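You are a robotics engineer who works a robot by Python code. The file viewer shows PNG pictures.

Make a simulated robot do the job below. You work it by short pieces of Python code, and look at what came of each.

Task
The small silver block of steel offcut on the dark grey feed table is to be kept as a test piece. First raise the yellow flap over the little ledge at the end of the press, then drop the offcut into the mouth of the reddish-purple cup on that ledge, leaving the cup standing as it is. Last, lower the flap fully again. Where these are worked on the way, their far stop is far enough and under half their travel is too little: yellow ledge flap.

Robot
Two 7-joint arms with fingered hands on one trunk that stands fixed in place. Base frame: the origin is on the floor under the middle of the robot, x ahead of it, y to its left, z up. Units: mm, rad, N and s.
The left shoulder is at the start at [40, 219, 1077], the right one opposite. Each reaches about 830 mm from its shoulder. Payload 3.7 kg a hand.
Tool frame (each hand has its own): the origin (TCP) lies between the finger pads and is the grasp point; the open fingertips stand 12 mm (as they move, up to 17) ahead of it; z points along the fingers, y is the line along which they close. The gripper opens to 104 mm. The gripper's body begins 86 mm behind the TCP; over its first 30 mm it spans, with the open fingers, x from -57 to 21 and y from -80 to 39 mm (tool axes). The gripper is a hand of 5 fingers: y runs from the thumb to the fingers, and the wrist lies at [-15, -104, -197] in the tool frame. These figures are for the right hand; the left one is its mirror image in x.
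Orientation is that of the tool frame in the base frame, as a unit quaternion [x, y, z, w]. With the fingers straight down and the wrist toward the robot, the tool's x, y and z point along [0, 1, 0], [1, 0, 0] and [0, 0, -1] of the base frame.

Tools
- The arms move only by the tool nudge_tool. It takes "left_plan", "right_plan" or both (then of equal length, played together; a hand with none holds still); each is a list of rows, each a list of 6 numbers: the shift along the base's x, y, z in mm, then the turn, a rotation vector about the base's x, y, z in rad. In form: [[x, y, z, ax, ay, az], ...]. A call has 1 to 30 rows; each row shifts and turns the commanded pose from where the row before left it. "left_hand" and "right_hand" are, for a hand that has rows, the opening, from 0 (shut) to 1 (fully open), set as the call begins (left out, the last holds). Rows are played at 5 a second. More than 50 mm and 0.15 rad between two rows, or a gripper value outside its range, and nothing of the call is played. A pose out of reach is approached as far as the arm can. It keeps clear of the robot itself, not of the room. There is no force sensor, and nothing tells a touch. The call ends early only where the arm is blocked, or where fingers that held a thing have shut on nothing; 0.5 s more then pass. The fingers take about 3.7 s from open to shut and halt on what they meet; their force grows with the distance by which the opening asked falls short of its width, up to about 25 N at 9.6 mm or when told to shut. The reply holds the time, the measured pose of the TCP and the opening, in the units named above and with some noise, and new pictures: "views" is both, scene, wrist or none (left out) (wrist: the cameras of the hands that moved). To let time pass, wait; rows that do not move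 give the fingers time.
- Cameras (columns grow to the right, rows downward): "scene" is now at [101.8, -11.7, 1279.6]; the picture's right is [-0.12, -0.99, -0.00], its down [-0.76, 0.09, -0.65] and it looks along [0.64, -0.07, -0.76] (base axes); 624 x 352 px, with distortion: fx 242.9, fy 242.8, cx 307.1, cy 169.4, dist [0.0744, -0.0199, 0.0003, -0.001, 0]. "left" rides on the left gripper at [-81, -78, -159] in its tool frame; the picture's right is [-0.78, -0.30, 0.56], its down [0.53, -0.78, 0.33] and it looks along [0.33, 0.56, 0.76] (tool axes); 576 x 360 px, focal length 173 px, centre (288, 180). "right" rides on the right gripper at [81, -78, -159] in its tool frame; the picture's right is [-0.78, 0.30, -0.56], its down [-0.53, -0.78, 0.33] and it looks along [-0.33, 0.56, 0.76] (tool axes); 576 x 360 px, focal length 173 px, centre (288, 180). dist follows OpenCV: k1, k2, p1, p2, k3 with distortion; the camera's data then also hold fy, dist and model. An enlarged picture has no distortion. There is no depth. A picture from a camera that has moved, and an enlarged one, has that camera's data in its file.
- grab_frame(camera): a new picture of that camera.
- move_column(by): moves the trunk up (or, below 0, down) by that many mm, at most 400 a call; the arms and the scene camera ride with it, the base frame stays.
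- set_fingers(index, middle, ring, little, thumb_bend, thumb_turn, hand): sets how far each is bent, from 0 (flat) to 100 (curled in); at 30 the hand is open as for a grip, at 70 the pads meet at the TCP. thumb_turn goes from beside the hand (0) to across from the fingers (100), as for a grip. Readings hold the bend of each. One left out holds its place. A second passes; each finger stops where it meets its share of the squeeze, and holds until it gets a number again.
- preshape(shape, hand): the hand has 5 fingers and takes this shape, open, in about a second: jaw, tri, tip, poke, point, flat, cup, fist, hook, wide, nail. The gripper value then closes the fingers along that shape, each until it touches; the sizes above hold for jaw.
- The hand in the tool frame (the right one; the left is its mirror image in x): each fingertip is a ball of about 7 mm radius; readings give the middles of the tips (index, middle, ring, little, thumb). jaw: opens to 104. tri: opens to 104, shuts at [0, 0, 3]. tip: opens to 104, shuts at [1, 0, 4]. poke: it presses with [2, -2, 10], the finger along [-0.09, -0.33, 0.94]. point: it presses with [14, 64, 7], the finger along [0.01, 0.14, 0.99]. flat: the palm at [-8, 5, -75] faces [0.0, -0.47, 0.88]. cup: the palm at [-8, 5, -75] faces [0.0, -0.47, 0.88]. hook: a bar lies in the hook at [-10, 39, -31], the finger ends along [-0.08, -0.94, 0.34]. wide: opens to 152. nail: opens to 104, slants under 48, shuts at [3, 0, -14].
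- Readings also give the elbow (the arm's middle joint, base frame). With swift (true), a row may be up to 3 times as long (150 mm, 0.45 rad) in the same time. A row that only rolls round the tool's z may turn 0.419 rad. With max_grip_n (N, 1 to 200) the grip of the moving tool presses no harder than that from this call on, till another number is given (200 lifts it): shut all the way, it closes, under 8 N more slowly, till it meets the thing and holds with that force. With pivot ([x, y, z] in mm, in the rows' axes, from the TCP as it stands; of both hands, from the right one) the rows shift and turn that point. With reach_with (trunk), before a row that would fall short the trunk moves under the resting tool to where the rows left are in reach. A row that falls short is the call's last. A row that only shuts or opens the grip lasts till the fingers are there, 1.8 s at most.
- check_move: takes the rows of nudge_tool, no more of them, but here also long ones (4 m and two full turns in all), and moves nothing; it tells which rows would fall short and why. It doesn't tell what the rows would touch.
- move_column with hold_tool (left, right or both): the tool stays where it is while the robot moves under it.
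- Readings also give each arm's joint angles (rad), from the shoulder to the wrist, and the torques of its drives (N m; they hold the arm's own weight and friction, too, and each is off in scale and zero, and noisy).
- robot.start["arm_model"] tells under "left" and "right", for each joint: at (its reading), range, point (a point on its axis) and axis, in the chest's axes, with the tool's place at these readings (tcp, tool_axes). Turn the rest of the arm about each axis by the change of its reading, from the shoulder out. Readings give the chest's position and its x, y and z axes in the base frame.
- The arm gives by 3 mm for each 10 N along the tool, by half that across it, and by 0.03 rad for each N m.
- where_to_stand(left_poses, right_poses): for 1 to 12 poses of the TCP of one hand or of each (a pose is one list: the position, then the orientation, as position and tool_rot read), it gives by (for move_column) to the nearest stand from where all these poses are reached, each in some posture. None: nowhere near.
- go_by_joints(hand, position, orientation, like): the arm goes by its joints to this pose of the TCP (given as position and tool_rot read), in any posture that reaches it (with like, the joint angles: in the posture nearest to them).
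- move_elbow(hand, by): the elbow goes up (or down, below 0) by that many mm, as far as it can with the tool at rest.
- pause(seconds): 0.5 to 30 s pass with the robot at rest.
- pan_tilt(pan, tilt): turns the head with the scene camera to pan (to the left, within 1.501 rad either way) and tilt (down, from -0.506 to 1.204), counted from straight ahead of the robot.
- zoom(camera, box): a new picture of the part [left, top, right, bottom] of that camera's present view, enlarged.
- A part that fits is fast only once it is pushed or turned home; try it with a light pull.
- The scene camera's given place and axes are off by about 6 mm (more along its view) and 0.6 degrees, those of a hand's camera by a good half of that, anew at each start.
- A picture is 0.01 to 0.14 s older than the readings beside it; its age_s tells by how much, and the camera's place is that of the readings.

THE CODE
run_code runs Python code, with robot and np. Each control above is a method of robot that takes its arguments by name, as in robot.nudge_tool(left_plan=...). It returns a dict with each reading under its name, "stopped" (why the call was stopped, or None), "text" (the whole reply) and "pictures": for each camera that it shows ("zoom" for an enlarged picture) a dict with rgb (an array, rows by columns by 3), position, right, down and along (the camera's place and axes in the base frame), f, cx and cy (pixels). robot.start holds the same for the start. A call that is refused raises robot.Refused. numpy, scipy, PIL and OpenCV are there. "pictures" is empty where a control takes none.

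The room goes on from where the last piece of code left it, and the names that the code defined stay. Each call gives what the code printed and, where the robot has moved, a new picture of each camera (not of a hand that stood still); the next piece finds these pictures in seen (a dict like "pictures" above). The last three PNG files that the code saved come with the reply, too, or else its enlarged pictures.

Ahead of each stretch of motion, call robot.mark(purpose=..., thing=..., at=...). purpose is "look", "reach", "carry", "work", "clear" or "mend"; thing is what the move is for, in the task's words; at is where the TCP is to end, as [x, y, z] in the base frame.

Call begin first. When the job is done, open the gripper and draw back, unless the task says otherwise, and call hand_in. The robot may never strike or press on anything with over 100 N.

Request:
begin()

```text
The code runs in /workdir/runs/start0.
t: 0.0
left_position: [511.0, -33.2, 1116.8]
left_tool_rot: [0.707, 0.707, 0.0, -0.001]
left_width: 103.7
left_shape: jaw
left_bend: [30.0, 30.0, 30.0, 30.0, 30.0, 97.0]
left_fingertips: [[-5.8, 57.7, 3.4], [10.7, 59.0, 3.9], [27.7, 60.0, -0.9], [43.5, 56.0, -18.6], [-0.4, -59.6, 1.8]]
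left_joint angles: [2.089, 0.162, -1.487, 1.382, -1.707, 1.609, -1.929]
left_joint torques: [10.42, 2.1, 3.97, -2.08, -0.68, -0.15, -0.04]
left_elbow: [316.9, 251.3, 1237.2]
right_position: [369.5, -325.9, 1172.7]
right_tool_rot: [0.708, 0.707, 0.001, -0.001]
right_width: 103.6
right_shape: jaw
right_bend: [30.0, 30.0, 30.0, 30.0, 30.0, 97.0]
right_fingertips: [[6.8, 58.2, 2.5], [-10.8, 58.5, 3.9], [-27.6, 59.1, 0.9], [-43.5, 56.3, -19.1], [0.1, -59.6, 2.1]]
right_joint angles: [0.11, 2.121, 0.578, 1.897, -1.134, 1.4, -2.557]
right_joint torques: [5.79, 10.69, 3.51, -4.62, -0.66, -0.59, -0.08]
right_elbow: [39.3, -486.7, 1254.2]
trunk travel left (down, up): [-315.0, 157.0]
chest position: [1.2, -2.1, 1076.6]
chest axes: [[1.0, 0.0002, -0.001], [-0.0002, 1.0, 0.0017], [0.001, -0.0017, 1.0]]
head pan, tilt: [-0.119, 0.867]
at 0 s; pictures: scene, right, left
```

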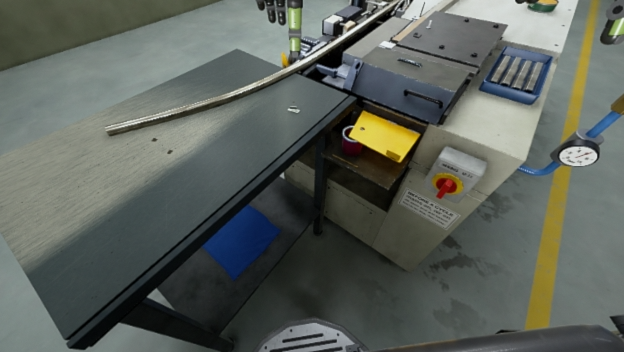

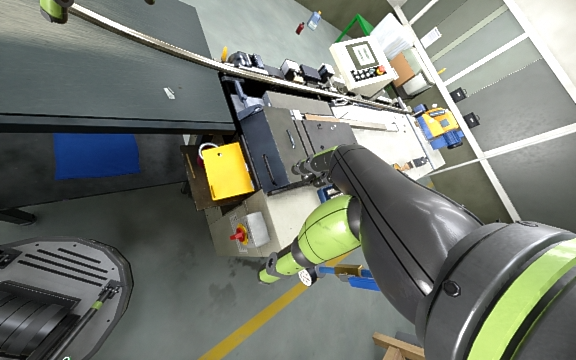

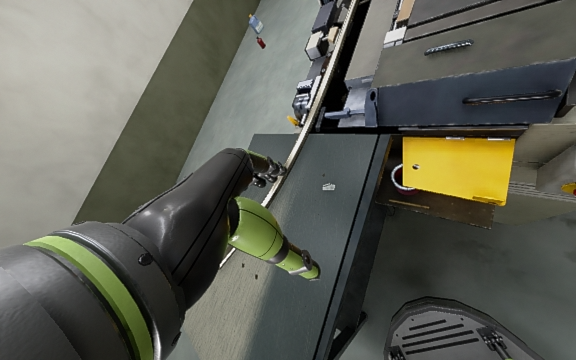

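```python
import numpy as np, cv2
from PIL import Image
S=robot.start
print(S.keys())
for k,p in S['pictures'].items():
    print(k,{a:(b if a!='rgb' else b.shape) for a,b in p.items()})
print(S['arm_model'])
z1=robot.zoom(camera='scene',box=[320,90,440,200])
z2=robot.zoom(camera='left',box=[370,110,530,240])
z3=robot.zoom(camera='right',box=[170,120,290,220])
for i,z in enumerate([z1,z2,z3]):
    p=z['pictures']['zoom']
    print({a:(b if a!='rgb' else b.shape) for a,b in p.items()})
    Image.fromarray(p['rgb']).save(f'z{i}.png')
```

```text
dict_keys(['stopped', 'text', 't', 'left_position', 'left_tool_rot', 'left_width', 'left_shape', 'left_bend', 'left_fingertips', 'left_joint angles', 'left_joint torques', 'left_elbow', 'right_position', 'right_tool_rot', 'right_width', 'right_shape', 'right_bend', 'right_fingertips', 'right_joint angles', 'right_joint torques', 'right_elbow', 'trunk travel left (down, up)', 'chest position', 'chest axes', 'head pan, tilt', 'pictures', 'arm_model'])
scene {'position': array([ 101.8,  -11.7, 1279.6]), 'right': array([-0.1178, -0.993 , -0.0016]), 'down': array([-0.7585,  0.091 , -0.6453]), 'along': array([ 0.6409, -0.0749, -0.7639]), 'f': 242.9, 'cx': 307.1, 'cy': 169.4, 'fy': 242.8, 'dist': array([ 0.0744, -0.0199,  0.0003, -0.001 ,  0.    ]), 'model': 'radial', 'age_s': 0.039, 'rgb': (352, 624, 3)}
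right {'position': array([ 290. , -245.4, 1332.1]), 'right': array([ 0.2954, -0.7768,  0.5562]), 'down': array([-0.7774, -0.5338, -0.3325]), 'along': array([ 0.5552, -0.3342, -0.7616]), 'f': 173.1, 'cx': 288.0, 'cy': 180.0, 'age_s': 0.021, 'rgb': (360, 576, 3)}
left {'position': array([ 432.9, -115.5, 1276.8]), 'right': array([-0.2963, -0.7754, -0.5576]), 'down': array([-0.7776,  0.5348, -0.3307]), 'along': array([ 0.5547,  0.3357, -0.7614]), 'f': 173.1, 'cx': 288.0, 'cy': 180.0, 'age_s': 0.032, 'rgb': (360, 576, 3)}
{'left': {'at': [2.08916, 0.16214, -1.48615, 1.38195, -1.70623, 1.60919, -1.92894], 'range': [[-1.15192, 2.96706], [-0.40143, 2.56563], [-2.56563, 2.56563], [0.03491, 2.51327], [-2.86234, 2.86234], [-2.00713, 2.00713], [-3.00197, 3.00197]], 'point': [[38.9, 152.4, 0.4], [38.9, 221.0, 0.3], [120.4, 236.4, 46.8], [312.6, 252.7, 158.6], [353.1, 172.0, 190.5], [404.3, -14.2, 239.1], [437.4, -14.3, 195.2]], 'axis': [[0.0, -1.0, 0.0017], [-0.4963, 0.0015, 0.8681], [-0.8568, -0.1622, -0.4895], [0.5064, -0.0848, -0.8581], [-0.2567, 0.9352, -0.2439], [0.7474, 0.3521, 0.5634], [-0.6025, 0.0017, 0.7981]], 'slides': [False, False, False, False, False, False, False], 'tcp': [508.9, -29.6, 42.0], 'tool_axes': [[-0.0003, 1.0, -0.0024], [1.0, 0.0003, 0.0009], [0.0009, -0.0024, -1.0]]}, 'right': {'at': [0.10996, 2.12058, 0.57735, 1.8977, -1.13534, 1.39958, -2.55656], 'range': [[-1.15192, 2.96706], [-0.40143, 2.56563], [-2.56563, 2.56563], [0.03491, 2.51327], [-2.86234, 2.86234], [-2.00713, 2.00713], [-3.00197, 3.00197]], 'point': [[38.9, -148.8, 0.9], [38.9, -217.3, 1.0], [33.4, -298.4, 50.5], [36.2, -481.8, 177.3], [111.2, -445.1, 224.2], [262.2, -336.7, 295.6], [295.4, -336.8, 251.7]], 'axis': [[0.0, -1.0, 0.0017], [-0.9939, -0.0002, -0.1107], [-0.0578, -0.8518, 0.5207], [-0.6215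, 0.4389, 0.6489], [0.7585, 0.5444, 0.3582], [-0.44, 0.8333, -0.3348], [0.6029, -0.0023, -0.7978]], 'slides': [False, False, False, False, False, False, False], 'tcp': [366.9, -322.2, 98.4], 'tool_axes': [[0.0007, 1.0, -0.0023], [1.0, -0.0007, 0.0013], [0.0013, -0.0023, -1.0]]}}
{'position': array([ 101.8,  -11.7, 1279.6]), 'right': array([-0.1178, -0.993 , -0.0016]), 'down': array([-0.7585,  0.091 , -0.6453]), 'along': array([ 0.6409, -0.0749, -0.7639]), 'f': 777.5, 'cx': 82.7, 'cy': 252.2, 'age_s': 0.039, 'rgb': (350, 624, 3)}
{'position': array([ 432.9, -115.5, 1276.8]), 'right': array([-0.2963, -0.7754, -0.5576]), 'down': array([-0.7776,  0.5348, -0.3307]), 'along': array([ 0.5547,  0.3357, -0.7614]), 'f': 479.4, 'cx': -160.6, 'cy': 193.8, 'age_s': 0.032, 'rgb': (360, 576, 3)}
{'position': array([ 290. , -245.4, 1332.1]), 'right': array([ 0.2954, -0.7768,  0.5562]), 'down': array([-0.7774, -0.5338, -0.3325]), 'along': array([ 0.5552, -0.3342, -0.7616]), 'f': 623.3, 'cx': 496.8, 'cy': 216.0, 'age_s': 0.021, 'rgb': (360, 576, 3)}
at 0 s; pictures: z0.png, z1.png, z2.png
```

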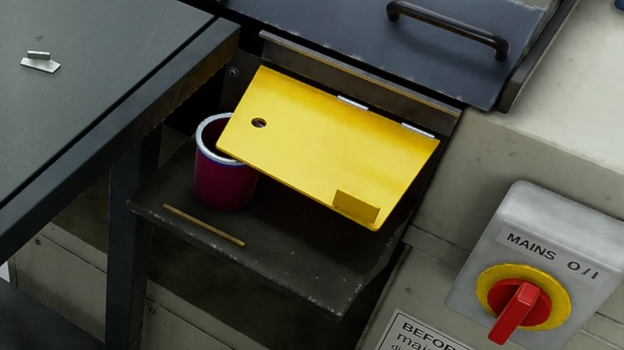

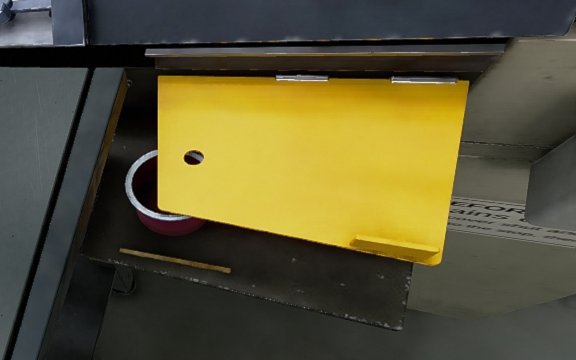

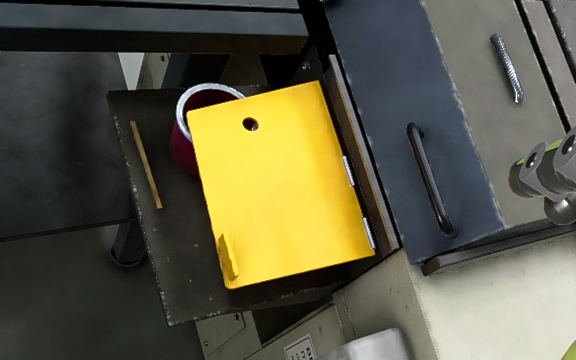

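```python
def ray(p,u,v):
    if 'dist' in p and p.get('dist') is not None:
        K=np.array([[p['f'],0,p['cx']],[0,p.get('fy',p['f']),p['cy']],[0,0,1]])
        x,y=cv2.undistortPoints(np.array([[[u,v]]],float),K,np.array(p['dist'],float))[0,0]
    else:
        x=(u-p['cx'])/p['f']; y=(v-p['cy'])/p['f']
    d=np.array(p['right'])*x+np.array(p['down'])*y+np.array(p['along'])
    return np.array(p['position'],float),d/np.linalg.norm(d)
def tri(obs):
    A=np.zeros((3,3));b=np.zeros(3);rs=[]
    for p,u,v in obs:
        o,d=ray(p,u,v);M=np.eye(3)-np.outer(d,d);A+=M;b+=M@o;rs.append((o,d))
    X=np.linalg.solve(A,b)
    return X.round(1),[round(float(np.linalg.norm(np.cross(X-o,d))),1) for o,d in rs]
def proj(p,X):
    d=np.array(X,float)-p['position'];z=d@p['along']
    x=d@p['right']/z;y=d@p['down']/z
    if 'dist' in p:
        k1,k2,p1,p2,k3=p['dist'];r2=x*x+y*y;s=1+k1*r2+k2*r2*r2+k3*r2**3
        x,y=x*s+2*p1*x*y+p2*(r2+2*x*x),y*s+p1*(r2+2*y*y)+2*p2*x*y
    return np.array([p['cx']+p['f']*x,p['cy']+p.get('fy',p['f'])*y])
def onz(p,u,v,z):
    o,d=ray(p,u,v);return (o+d*(z-o[2])/d[2]).round(1)
A,B,C=[z['pictures']['zoom'] for z in (z1,z2,z3)]
pts={'flap back left':[(261,65),(158,76),(318,81)],
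'flap back right':[(440,141),(469,81),(375,254)],
'flap front right':[(377,232),(441,266),(226,290)],
'flap front left':[(214,146),(158,211),(186,111)],
'hole':[(258.5,122.5),(193.5,157),(250,124)],
'ledge front left':[(127,203),(81,254),(108,91)],
'ledge front right':[(341,317),(402,329),(168,325)],
'stick l':[(164,206),(120,250),(132,121)],
'stick r':[(244,244),(230,270),(160,208)],
'hinge1 l':[(338,96),(276,78),(345,156)],
'hinge2 r':[(434,137),(457,81),(373,249)],
'tab top l':[(337,189),(356,237),(223,233)],
'tab top r':[(380,208),(439,249),(236,277)],
}
for k,v in pts.items():
    print(k,*tri([(p,*q) for p,q in zip((A,B,C),v)]),' L/R only',*tri([(p,*q) for p,q in list(zip((A,B,C),v))[1:]]))
za=robot.zoom(camera='scene',box=[268,92,320,128])
zb=robot.zoom(camera='left',box=[305,170,353,204])
zc=robot.zoom(camera='right',box=[146,78,194,110])
for i,z in enumerate([za,zb,zc]):
    p=z['pictures']['zoom']
    Image.fromarray(p['rgb']).save(f'z{i}.png')
```

```text
flap back left [ 653.9 -240.5  853.8] [4.2, 0.3, 4.1]  L/R only [ 658.7 -243.4  843.1] [0.8, 0.8]
flap back right [ 536.4 -357.6  854.2] [4.9, 0.9, 5.6]  L/R only [ 540.1 -365.   838.7] [0.8, 0.8]
flap front right [ 449.3 -271.5  852.7] [3.8, 2.0, 5.5]  L/R only [ 450.3 -275.4  838.3] [2.3, 2.3]
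flap front left [ 554.7 -174.1  854.1] [3.2, 0.7, 2.8]  L/R only [ 556.2 -175.3  847.6] [0.6, 0.6]
hole [ 577.4 -217.   854.5] [3.6, 1.2, 4.0]  L/R only [ 580.4 -219.1  844.8] [1.6, 1.6]
ledge front left [ 573.3 -108.3  777.6] [2.1, 2.1, 2.6]  L/R only [ 574.4 -108.5  773. ] [2.0, 2.0]
ledge front right [ 425.9 -253.7  782.1] [3.0, 3.0, 5.6]  L/R only [ 426.4 -256.6  765.9] [3.2, 3.2]
stick l [ 557.9 -138.4  785.4] [2.5, 2.0, 3.4]  L/R only [ 559.9 -138.7  777.1] [2.1, 2.1]
stick r [ 504.2 -196.4  786.9] [3.5, 2.0, 5.0]  L/R only [ 506.7 -197.9  771.7] [2.3, 2.3]
hinge1 l [ 601.1 -293.6  855.2] [4.5, 1.0, 4.6]  L/R only [ 605.9 -298.3  842.1] [0.2, 0.2]
hinge2 r [ 539.2 -353.3  856. ] [5.3, 1.1, 6.2]  L/R only [ 543.5 -361.5  838.5] [0.9, 0.9]
tab top l [ 479.4 -247.1  870. ] [3.9, 1.8, 5.3]  L/R only [ 481.2 -250.3  856.5] [2.2, 2.2]
tab top r [ 456.2 -271.1  870.3] [4.3, 2.3, 6.3]  L/R only [ 457.8 -275.7  853.3] [2.5, 2.5]
at 0 s; pictures: z0.png, z1.png, z2.png
```

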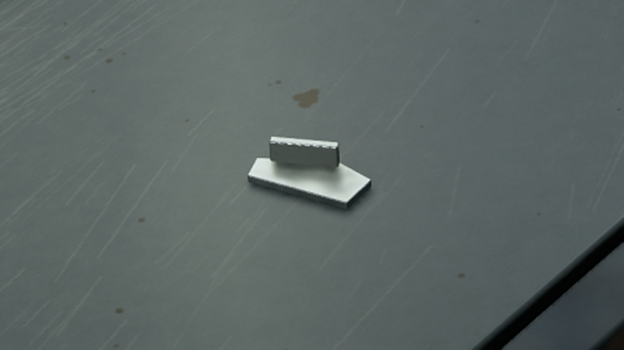

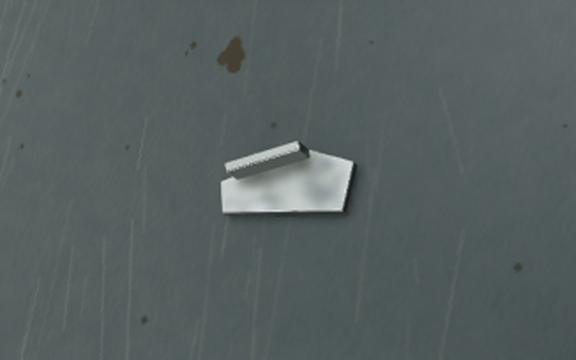

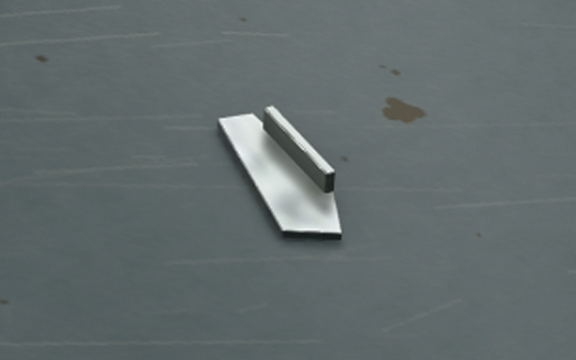

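```python
from scipy.optimize import least_squares
from scipy.spatial.transform import Rotation as Rot
D,E,F=[z['pictures']['zoom'] for z in (za,zb,zc)]
pts2={'o lf':[(248,177),(222,211),(218,119)],'o lb':[(257,158),(221,182),(253,114)],
'o rf':[(347,203),(342,210),(282,231)],'o rb':[(371,180),(353,161),(341,234)],
'rib l':[(271,138.5),(225,165.5),(268,108)],'rib r':[(338.5,144),(299,145),(329,172)],
'stain':[(306,98),(232,55),(403,111)],'dot':[(278,82),(193,45),(396,72)]}
obs={}
for k,v in pts.items(): obs[k]=[(c,p,*q) for c,p,q in zip('slr',(A,B,C),v)]
for k,v in pts2.items(): obs[k]=[(c,p,*q) for c,p,q in zip('slr',(D,E,F),v)]
for k in pts2: print(k,*tri([o[1:] for o in obs[k]]))
def corr(p,x):
    q=dict(p);M=np.array([p['right'],p['down'],p['along']]).T
    q['position']=p['position']+M@x[:3]
    M2=M@Rot.from_rotvec(x[3:]).as_matrix()
    q['right'],q['down'],q['along']=M2.T
    return q
sig={'s':np.array([4,4,7,.007,.007,.007]),'l':np.array([2.3,2.3,4,.004,.004,.004]),'r':np.array([2.3,2.3,4,.004,.004,.004])}
def bundle(obs,verbose=True):
    keys=list(obs)
    X0=np.array([tri([o[1:] for o in obs[k]])[0] for k in keys])
    def res(x):
        cs={c:x[6*i:6*i+6] for i,c in enumerate('slr')}
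        r=[cs[c]/sig[c] for c in 'slr']
        X=x[18:].reshape(-1,3)
        for k,Xk in zip(keys,X):
            for c,p,u,v in obs[k]:
                r.append((proj(corr(p,cs[c]),Xk)-[u,v])/max(1.0,p['f']*0.0012))
        return np.concatenate(r)
    s=least_squares(res,np.r_[np.zeros(18),X0.ravel()],loss='soft_l1',x_scale=np.r_[sig['s'],sig['l'],sig['r'],np.ones(X0.size)])
    cs={c:s.x[6*i:6*i+6] for i,c in enumerate('slr')}
    P=dict(zip(keys,s.x[18:].reshape(-1,3)))
    if verbose:
        for c in cs: print(c,cs[c].round(4))
        for k in keys: print(k,P[k].round(1),[ (proj(corr(p,cs[c]),P[k])-[u,v]).round(1).tolist() for c,p,u,v in obs[k]])
    return cs,P
cs,P=bundle(obs)
zz=[robot.zoom(camera='scene',box=[330,105,425,170]),robot.zoom(camera='left',box=[455,175,520,215]),robot.zoom(camera='right',box=[195,170,260,210])]
for i,z in enumerate(zz):
    Image.fromarray(z['pictures']['zoom']['rgb']).save(f'z{i}.png')
```

```text
o lf [623.1 -23.9 898.8] [1.7, 2.4, 1.6]
o lb [629.5 -27.  899.7] [2.1, 2.3, 1.5]
o rf [607.4 -48.6 899.6] [1.9, 2.2, 1.8]
o rb [616.4 -55.9 899.5] [2.1, 2.2, 1.9]
rib l [629.  -30.9 905.8] [2.0, 2.4, 1.8]
rib r [623.3 -48.3 906.7] [2.0, 2.3, 1.6]
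stain [658.6 -42.6 896.9] [2.5, 2.3, 1.3]
dot [666.9 -35.5 897.1] [2.3, 2.3, 1.1]
s [ 7.2780e-01  2.4882e+00 -4.2226e+00 -2.2000e-03  3.6000e-03  1.0400e-02]
l [-9.8100e-02  4.8510e-01 -3.5619e+00  1.2000e-03  6.0000e-04  1.1000e-03]
r [ 1.6960e-01 -1.3926e+00  8.1726e+00  1.8000e-03 -4.0000e-04 -2.6000e-03]
flap back left [ 654.5 -244.1  850.5] [[-0.1, 0.3], [0.3, -0.1], [0.0, -0.5]]
flap back right [ 536.1 -361.7  850.5] [[0.3, -0.2], [-0.2, -0.3], [-0.6, 0.5]]
flap front right [ 449.1 -275.1  848.4] [[0.2, -0.3], [-0.3, 0.3], [0.2, 0.4]]
flap front left [ 555.4 -177.2  850.1] [[0.5, -0.2], [-0.5, -1.3], [-1.5, 0.8]]
hole [ 578.  -220.4  850.7] [[0.1, 0.0], [-0.0, 0.3], [0.3, -0.1]]
ledge front left [ 574.6 -110.8  772.6] [[-0.2, -0.6], [-0.4, 0.1], [0.0, 1.1]]
ledge front right [ 426.  -257.3  775.9] [[-0.6, -0.6], [-0.2, 0.8], [1.2, 0.9]]
stick l [ 559.1 -141.1  780.4] [[-0.2, -0.4], [-0.2, 0.2], [0.2, 0.5]]
stick r [ 505.  -199.5  781.4] [[0.2, 0.2], [0.0, 0.1], [0.1, -0.4]]
hinge1 l [ 601.4 -297.3  851.7] [[-0.1, 0.2], [0.1, -1.5], [-1.4, 0.2]]
hinge2 r [ 539.  -357.4  852.2] [[0.4, 0.4], [-0.0, -0.4], [-0.7, -0.4]]
tab top l [ 479.5 -250.6  866. ] [[0.3, 0.2], [-0.1, 0.2], [0.1, -0.3]]
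tab top r [ 456.4 -274.7  865.9] [[-0.2, 0.5], [0.3, 0.3], [0.5, -1.3]]
o lf [624.3 -26.3 896.1] [[-0.8, -1.0], [-0.0, 0.3], [0.2, 0.5]]
o lb [630.7 -29.5 896.7] [[0.2, 0.4], [0.2, -0.7], [-0.6, -0.1]]
o rf [608.7 -51.1 896.5] [[-0.8, -0.0], [0.5, -0.1], [0.0, -0.2]]
o rb [617.6 -58.5 896.4] [[-0.4, 0.3], [0.4, 0.2], [0.3, -0.5]]
rib l [630.2 -33.4 902.9] [[-0.5, 0.4], [0.5, 0.9], [1.0, -0.9]]
rib r [624.4 -50.8 903.8] [[-0.4, -0.1], [0.2, 0.2], [0.3, -0.2]]
stain [659.7 -45.4 894.2] [[0.9, 0.6], [-0.3, -0.2], [-0.2, -0.2]]
dot [667.9 -38.2 894.5] [[0.4, 0.3], [-0.1, -0.3], [-0.3, -0.0]]
at 0 s; pictures: z0.png, z1.png, z2.png
```

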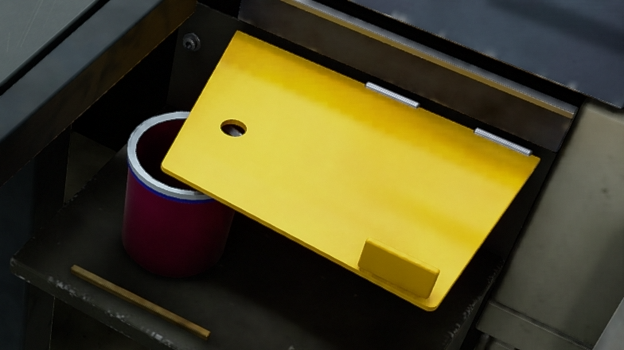

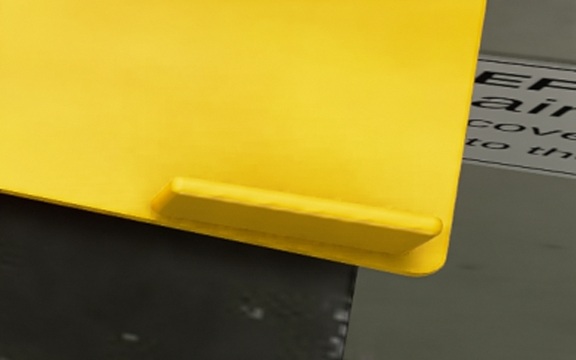

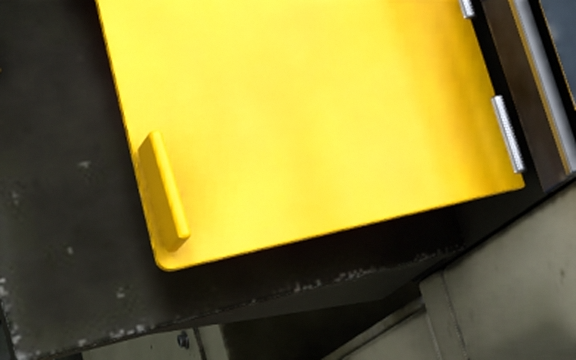

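```python
zz2=[robot.zoom(camera='scene',box=[300,40,540,210]),robot.zoom(camera='left',box=[350,60,576,220]),robot.zoom(camera='right',box=[160,90,330,260])]
G=[corr(z['pictures']['zoom'],cs[c]) for z,c in zip(zz2,'slr')]
for i,p in enumerate(G):
    Image.fromarray(p['rgb']).resize((p['rgb'].shape[1]*2,p['rgb'].shape[0]*2),Image.LANCZOS).save(f'z{i}.png')
```

```text
at 0 s; pictures: z0.png, z1.png, z2.png
```

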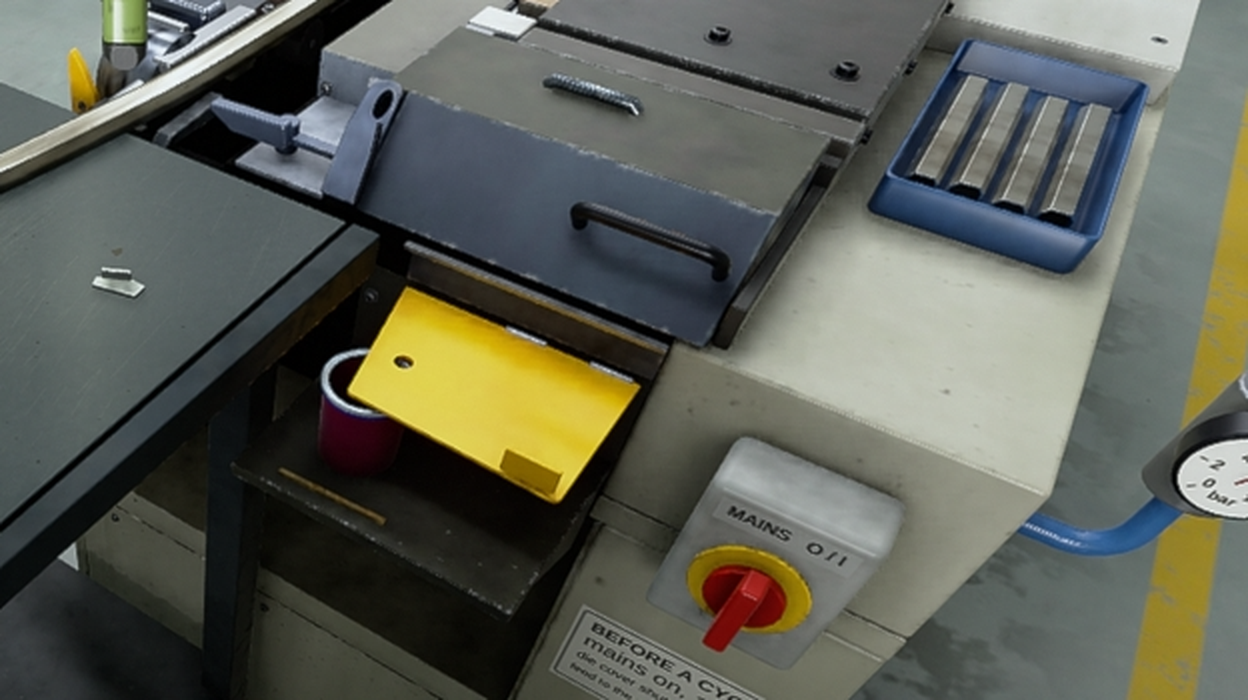

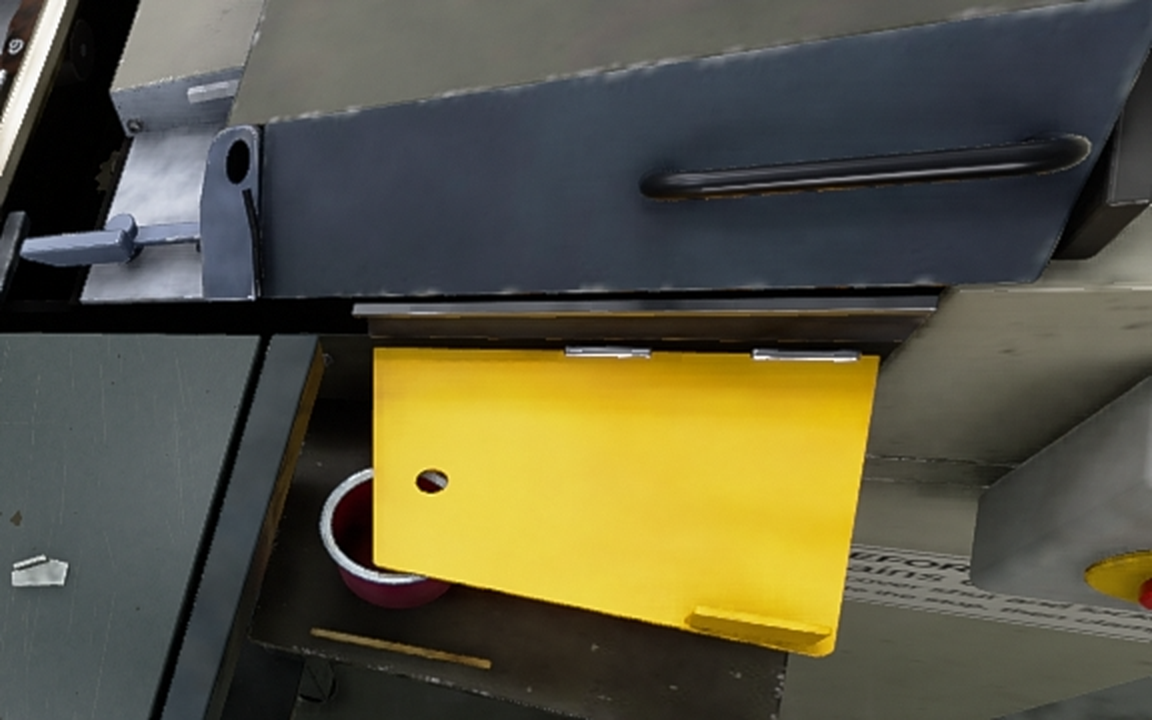

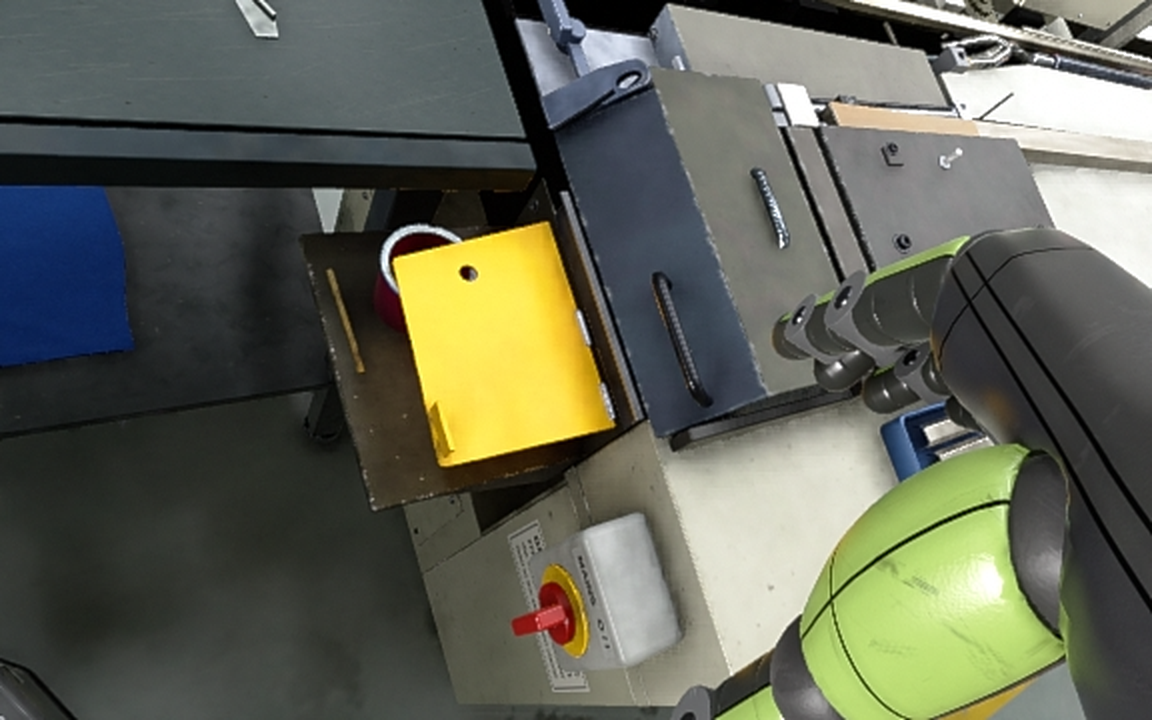

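```python
O=P['flap back right'].copy()
U=P['flap back left']-O;U[2]=0;U/=np.linalg.norm(U);W=np.array([0,0,1.]);V=np.cross(W,U)
MF=np.array([U,V,W]).T
def toF(X): return ((np.array(X)-O)@MF).round(1)
def fromF(x): return O+MF@np.array(x,float)
print(U,V)
for k in P: print(k,toF(P[k]))
e={'table corner frame':[(378,237),(318,337),(530,143)],
'table corner top':[(347,223),(262,336),(525,137)],
'bar left':[(405,243),(353,311),(560,193)],
'bar right':[(666,350),(935,309),(639,421)],
'cover low right':[(706,345),(1035,280),(657,437)],
'cover low left':[(357,206),(262,297),(553,130)],
'cover top left':[(405,90),(264,125),(657,90)],
'cover top right':[(778,214),None,(767,394)],
'handle l top':[(582,208),(655,185),(659,279)],
'handle r top':[(720,256),(1075,150),(698,397)],
'box top front l':[(722,478),(985,495),(585,535)],
'box top front r':[(872,568),None,(622,668)],
'box top back l':[(742,438),None,(642,513)],
'press corner':[(1048,496),None,(730,675)],
'red tip':[(712,645),None,(515,627)],
}
for k,v in e.items():
    X,r=tri([(p,q[0]/2-.25,q[1]/2-.25) for p,q in zip(G,v) if q]);print(k,X,toF(X),r)
zc3=[robot.zoom(camera='scene',box=[330,118,380,160]),robot.zoom(camera='left',box=[382,158,430,200]),robot.zoom(camera='right',box=[188,134,230,166])]
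H=[corr(z['pictures']['zoom'],cs[c]) for z,c in zip(zc3,'slr')]
for i,p in enumerate(H):
    Image.fromarray(p['rgb']).save(f'z{i}.png')
```

```text
[0.70931873 0.70488789 0.        ] [-0.70488789  0.70931873  0.        ]
flap back left [166.9  -0.   -0. ]
flap back right [0. 0. 0.]
flap front right [ -0.7 122.7  -2.1]
flap front left [143.7 117.2  -0.4]
hole [129.3  70.6   0.2]
ledge front left [204.2 150.8 -77.9]
ledge front right [ -4.6 151.7 -74.6]
stick l [171.8 140.3 -70.1]
stick r [ 92.3 137.  -69.1]
hinge1 l [91.7 -0.3  1.2]
hinge2 r [5.1 1.  1.7]
tab top l [ 38.1 118.7  15.5]
tab top r [  4.8 117.9  15.4]
o lf [299.  175.7  45.6]
o lb [301.3 168.9  46.2]
o rf [270.5 169.2  46. ]
o rb [271.6 157.6  45.9]
rib l [298.2 166.5  52.4]
rib r [281.8 158.3  53.3]
stain [310.7 137.3  43.7]
dot [321.5 136.5  44. ]
table corner frame [ 647.1 -210.9  907.8] [185.   28.7  57.3] [7.8, 3.5, 9.9]
table corner top [ 670.6 -199.5  895.6] [209.7  20.2  45.1] [0.6, 0.4, 0.5]
bar left [ 661.2 -239.5  881.7] [174.9  -1.5  31.2] [0.5, 1.3, 1.7]
bar right [ 535.6 -367.7  878.7] [-4.6 -3.9 28.2] [0.6, 0.7, 0.8]
cover low right [ 525.8 -382.2  889.8] [-21.8  -7.3  39.3] [1.0, 0.6, 0.7]
cover low left [ 691.2 -211.5  895.2] [215.9  -2.8  44.7] [1.1, 0.6, 1.3]
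cover top left [ 741.6 -252.5  945.5] [222.7 -67.4  95. ] [2.3, 0.7, 1.9]
cover top right [ 566.8 -422.1  948.6] [-20.8 -64.5  98.1] [0.6, 0.6]
handle l top [ 606.  -323.   935.3] [ 76.9 -21.8  84.8] [1.5, 1.6, 0.9]
handle r top [ 540.9 -379.5  941.1] [ -9.1 -16.   90.6] [1.6, 0.9, 1.2]
box top front l [ 473.3 -380.3  820.5] [-57.7  31.1 -30. ] [15.3, 20.6, 8.7]
box top front r [ 396.  -446.2  827.4] [-158.9   38.8  -23.1] [1.3, 1.3]
box top back l [ 493.3 -411.   840.5] [-65.1  -4.8 -10. ] [0.3, 0.3]
press corner [ 401.8 -505.6  880.8] [-196.7   -7.4   30.3] [10.2, 10.2]
red tip [ 403.6 -385.9  751.1] [-111.    76.2  -99.4] [0.3, 0.3]
at 0 s; pictures: z0.png, z1.png, z2.png
```

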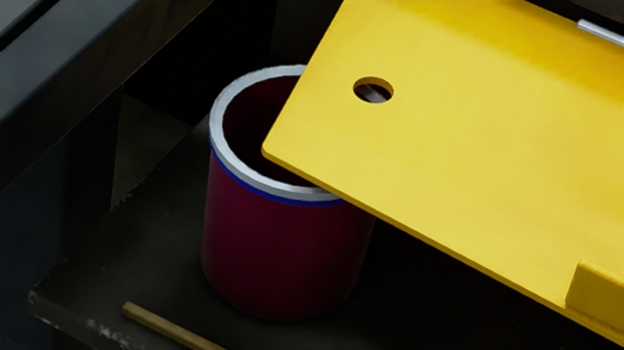

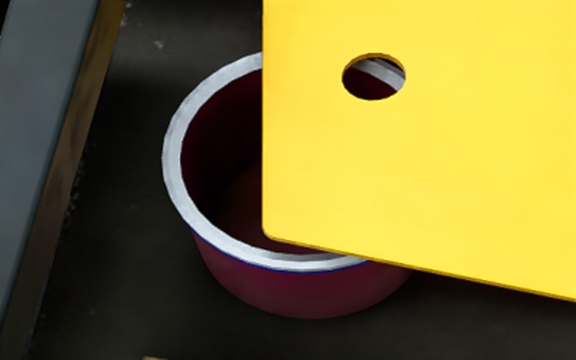

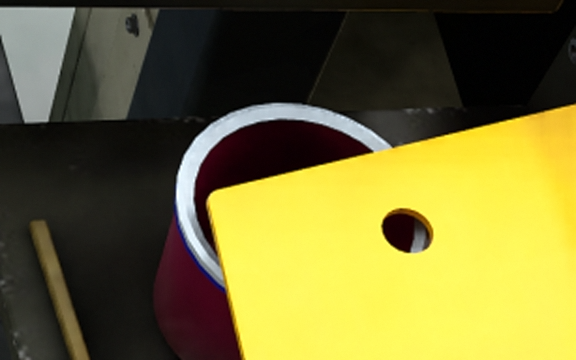

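```python
rim=[[(300,69),(255,77),(222,102),(216,130),(232,163),(270,186),(320,193)],
[(255,61),(212,84),(180,124),(172,160),(185,205),(230,248),(300,263),(385,72)],
[(375,141),(330,118),(280,111),(230,121),(196,154),(186,195),(200,247),(421,236)]]
def rr(x):
    r=[]
    for p,qs in zip(H,rim):
        for q in qs:
            o,d=ray(p,*q);X=o+d*(x[2]-o[2])/d[2];r.append(np.hypot(*(X[:2]-x[:2]))-x[3])
    return r
s=least_squares(rr,[570,-185,835,28]);print(s.x,np.round(s.fun,1),toF(s.x[:3]))
cup=s.x.copy()
# table edge
for p,qs in [(G[0],[(378,237),(300,305),(200,392),(0,572),(347,223),(0,525)]),(G[1],[(318,337),(260,515),(198,715),(262,336),(155,715)]),(G[2],[(530,143),(535,170),(300,163),(0,155),(525,137),(0,118)])]:
    print([toF(onz(p,q[0]/2,q[1]/2,894)).tolist() for q in qs])
# tab
T=[corr(z['pictures']['zoom'],cs[c]) for z,c in zip(zz,'slr')]
for k,v in {'tab tl':[(367,240),(174,183),(153,132)],'tab tr':[(439,271),(441,224),(185,237)],'tab bl':[(358,268),(155,214),(138,150)],'tab br':[(428,299),(400,256),(170,251)],'corner':[(432,310),(440,271),(163,268)]}.items():
    X,r=tri([(p,*q) for p,q in zip(T,v)]);print(k,X,toF(X),r)
full=[robot.grab_frame(camera=c)['pictures'][c] for c in ('scene','left','right')]
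for i,p in enumerate(full):
    Image.fromarray(p['rgb']).resize((p['rgb'].shape[1]*2,p['rgb'].shape[0]*2),Image.LANCZOS).save(f'z{i}.png')
```

```text
[ 571.82129764 -197.992776    841.67026019   29.09542161] [ 1.   0.2 -0.2 -0.4  0.5  0.8  0.4 -0.  -0.1 -0.3 -0.4 -0.3  0.5  0.
 -0.6  0.5  0.3 -0.   0.3 -0.4 -0.8 -0.3 -0.5] [140.7  90.9  -8.8]
[[184.9, 20.1, 43.5], [186.1, 111.5, 43.5], [187.5, 211.8, 43.5], [187.1, 373.2, 43.5], [209.6, 18.7, 43.5], [208.0, 351.6, 43.5]]
[[184.6, 19.4, 43.5], [188.0, 114.9, 43.5], [190.3, 214.5, 43.5], [210.1, 19.0, 43.5], [208.3, 220.4, 43.5]]
[[206.1, 17.2, 43.5], [184.2, 20.0, 43.5], [186.4, 163.6, 43.5], [187.9, 287.7, 43.5], [210.9, 19.5, 43.5], [208.3, 285.1, 43.5]]
tab tl [ 479.9 -251.1  865.8] [ 38.1 118.1  15.3] [0.1, 0.1, 0.1]
tab tr [ 456.4 -274.6  867.2] [  4.9 118.   16.7] [0.1, 0.3, 0.2]
tab bl [ 478.5 -250.4  849.6] [ 37.6 119.6  -0.9] [0.2, 0.5, 0.6]
tab br [ 455.6 -273.8  850.2] [  4.9 119.1  -0.3] [0.6, 1.3, 0.9]
corner [ 451.  -275.3  848.3] [  0.5 121.3  -2.2] [0.4, 0.5, 0.6]
at 0 s; pictures: z0.png, z1.png, z2.png
```

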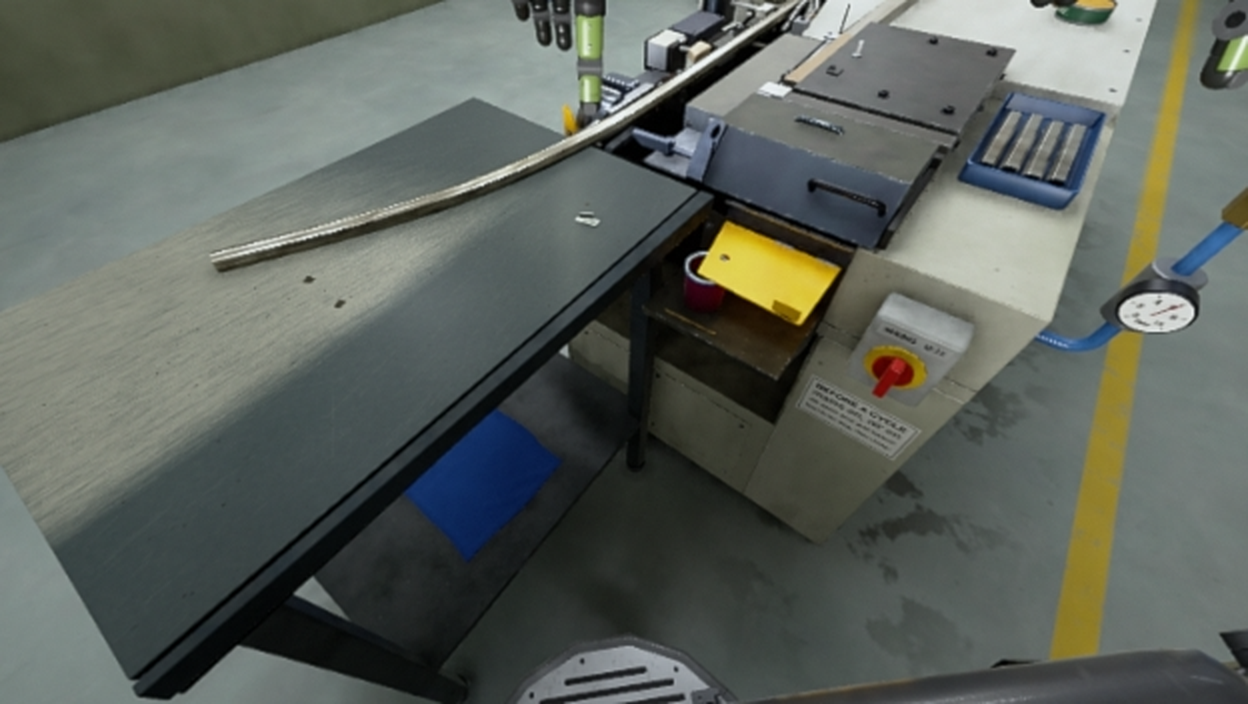

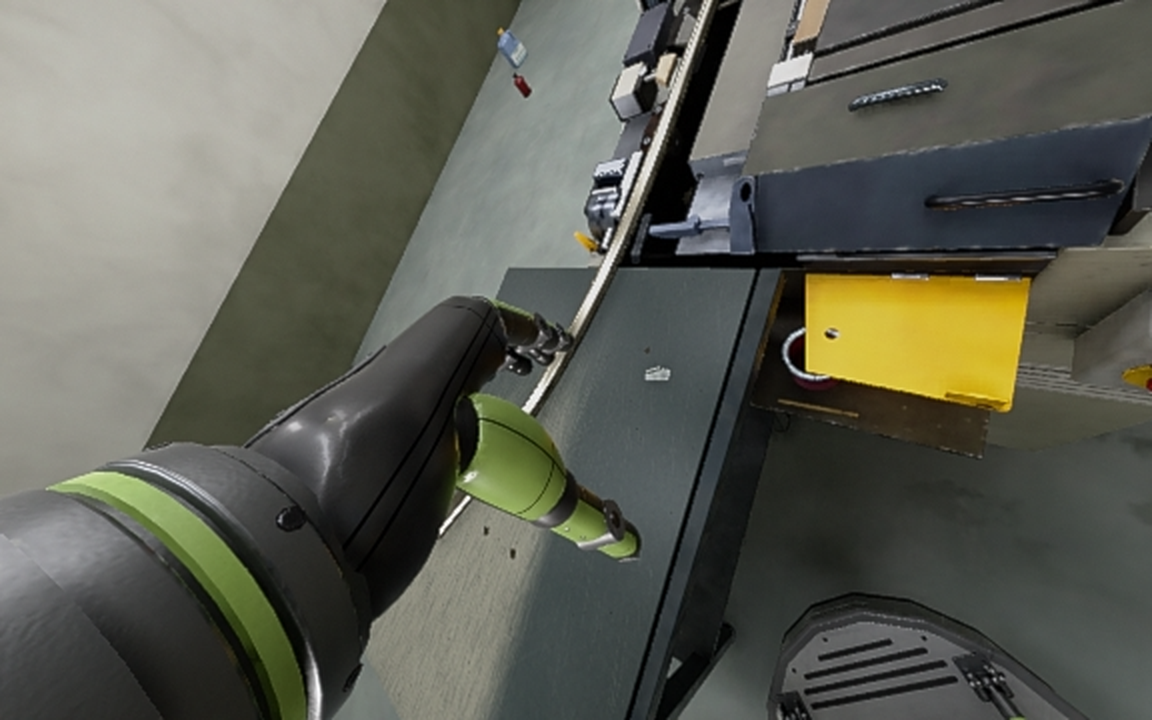

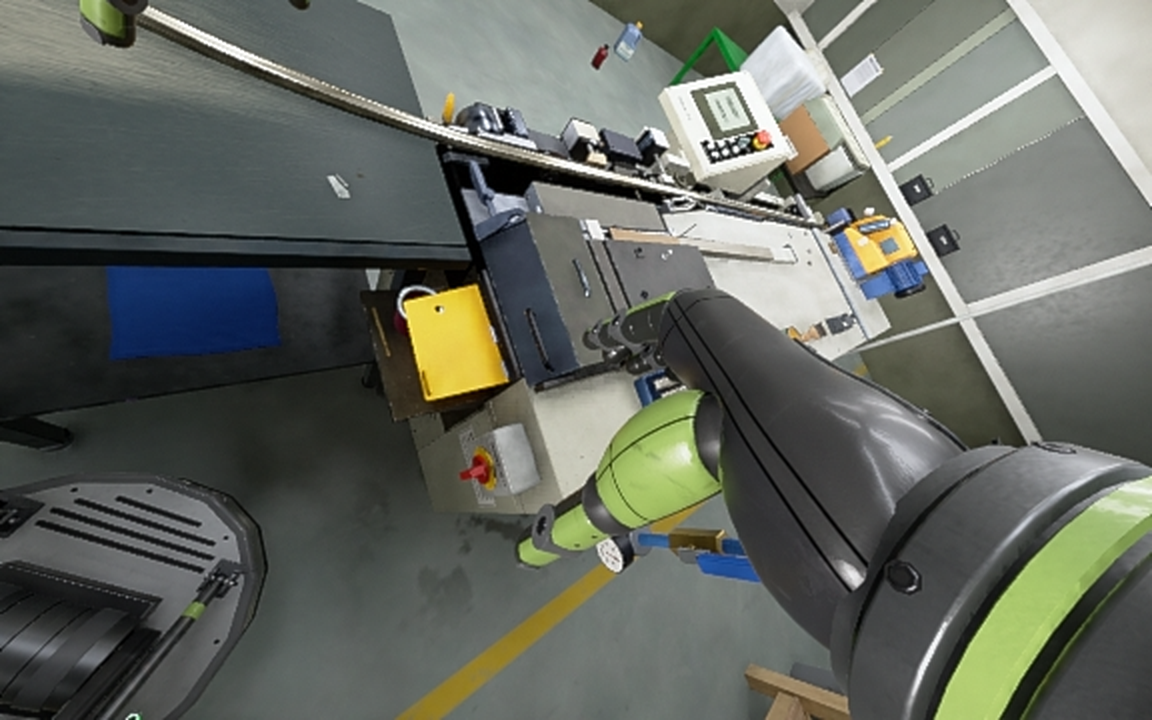

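```python
R0=np.array([[0,1,0],[1,0,0],[0,0,-1.]]).T
def Rz(deg): return Rot.from_euler('z',deg,degrees=True).as_matrix()
def Rflap(elev,yaw=0):
    # tool z = -v, y = +w at elev 0; turned about the hinge by elev; yaw about tool y
    Rb=np.array([U,W,-V]).T
    return Rot.from_rotvec(U*np.radians(elev)).as_matrix()@Rb@Rot.from_euler('y',yaw,degrees=True).as_matrix()
HV,HW=0.0,-1.3
def Pflap(ang,u=60,r=109,n=0):
    a=np.radians(ang)
    return fromF([u,HV+r*np.cos(a)-n*np.sin(a),HW+r*np.sin(a)+n*np.cos(a)])
def rows_from(poses):
    out=[]
    for (p0,r0),(p1,r1) in zip(poses[:-1],poses[1:]):
        out.append([*map(float,p1-p0),*map(float,Rot.from_matrix(r1@r0.T).as_rotvec())])
    return out
def cur(r,h): return np.array(r[h+'_position'],float),Rot.from_quat(r[h+'_tool_rot']).as_matrix()
print(Rflap(0).round(2),Rflap(90).round(2))
pr,Rr=cur(S,'right');pl,Rl=cur(S,'left')
for e0,e1 in [(20,90),(10,100),(25,85)]:
    poses=[(pr,Rr),(Pflap(0)-45*Rflap(e0)[:,2],Rflap(e0))]+[(Pflap(a),Rflap(e0+(e1-e0)*a/90)) for a in range(0,91,10)]
    print(e0,e1,robot.check_move(right_plan=rows_from(poses))['text'])
for yaw in (-45,-60,-70):
    poses=[(pl,Rl),(np.array([621,-41,940.]),Rz(-25)@R0),(np.array([621,-41,890.]),Rz(-25)@R0),(np.array([621,-41,940.]),Rz(-25)@R0),(np.array([572,-198,930.]),Rz(yaw)@R0),(np.array([572,-198,845.]),Rz(yaw)@R0)]
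    print(yaw,robot.check_move(left_plan=rows_from(poses))['text'])
```

```text
[[ 0.71  0.    0.7 ]
 [ 0.7   0.   -0.71]
 [ 0.    1.    0.  ]] [[ 0.71  0.7   0.  ]
 [ 0.7  -0.71 -0.  ]
 [-0.    0.   -1.  ]]
20 90 right hand would fall short: row 1, 2, 3, 4, 5, 6 (row 1: joint 4 at its end (1 is at the shoulder); short by 218.0 mm and 0.908 rad; another posture of the arm reaches the last pose; with reach_with the robot looks for a place from which the rows are in reach)
right fingertips at the last pose, as now bent (base frame): [[622.0, -355.0, 957.0], [611.0, -368.0, 956.0], [599.0, -380.0, 960.0], [587.0, -389.0, 979.0], [536.0, -277.0, 958.0]]
10 100 right hand would fall short: row 1, 2, 3, 4, 5, 6 (row 1: joint 4 at its end (1 is at the shoulder); short by 237.0 mm and 1.047 rad; another posture of the arm reaches the last pose; with reach_with the robot looks for a place from which the rows are in reach)
right fingertips at the last pose, as now bent (base frame): [[622.0, -354.0, 947.0], [610.0, -367.0, 945.0], [599.0, -379.0, 949.0], [589.0, -391.0, 969.0], [536.0, -277.0, 968.0]]
25 85 right hand would fall short: row 1, 2, 3, 4, 5, 6 (row 1: joint 4 at its end (1 is at the shoulder); short by 206.0 mm and 0.82 rad; another posture of the arm reaches the last pose; with reach_with the robot looks for a place from which the rows are in reach)
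right fingertips at the last pose, as now bent (base frame): [[623.0, -355.0, 962.0], [611.0, -368.0, 961.0], [599.0, -380.0, 965.0], [586.0, -388.0, 984.0], [536.0, -277.0, 952.0]]
-45 every row is in reach
left fingertips at the last pose, as now bent (base frame): [[608.0, -242.0, 843.0], [621.0, -231.0, 842.0], [633.0, -220.0, 846.0], [642.0, -207.0, 865.0], [529.0, -155.0, 844.0]]
-60 left hand would fall short: row 4, 5 (row 4: joint 7 at its end (1 is at the shoulder); short by 45.0 mm and 0.175 rad; another posture of the arm reaches the last pose; with reach_with the robot looks for a place from which the rows are in reach)
left fingertips at the last pose, as now bent (base frame): [[595.0, -250.0, 843.0], [610.0, -243.0, 842.0], [625.0, -235.0, 846.0], [637.0, -225.0, 865.0], [541.0, -146.0, 844.0]]
-70 left hand would fall short: row 4, 5 (row 4: joint 7 at its end (1 is at the shoulder); short by 75.0 mm and 0.367 rad; another posture of the arm reaches the last pose; with reach_with the robot looks for a place from which the rows are in reach)
left fingertips at the last pose, as now bent (base frame): [[585.0, -254.0, 843.0], [602.0, -249.0, 842.0], [618.0, -244.0, 846.0], [631.0, -236.0, 865.0], [551.0, -142.0, 844.0]]
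at 0 s; pictures: scene
```

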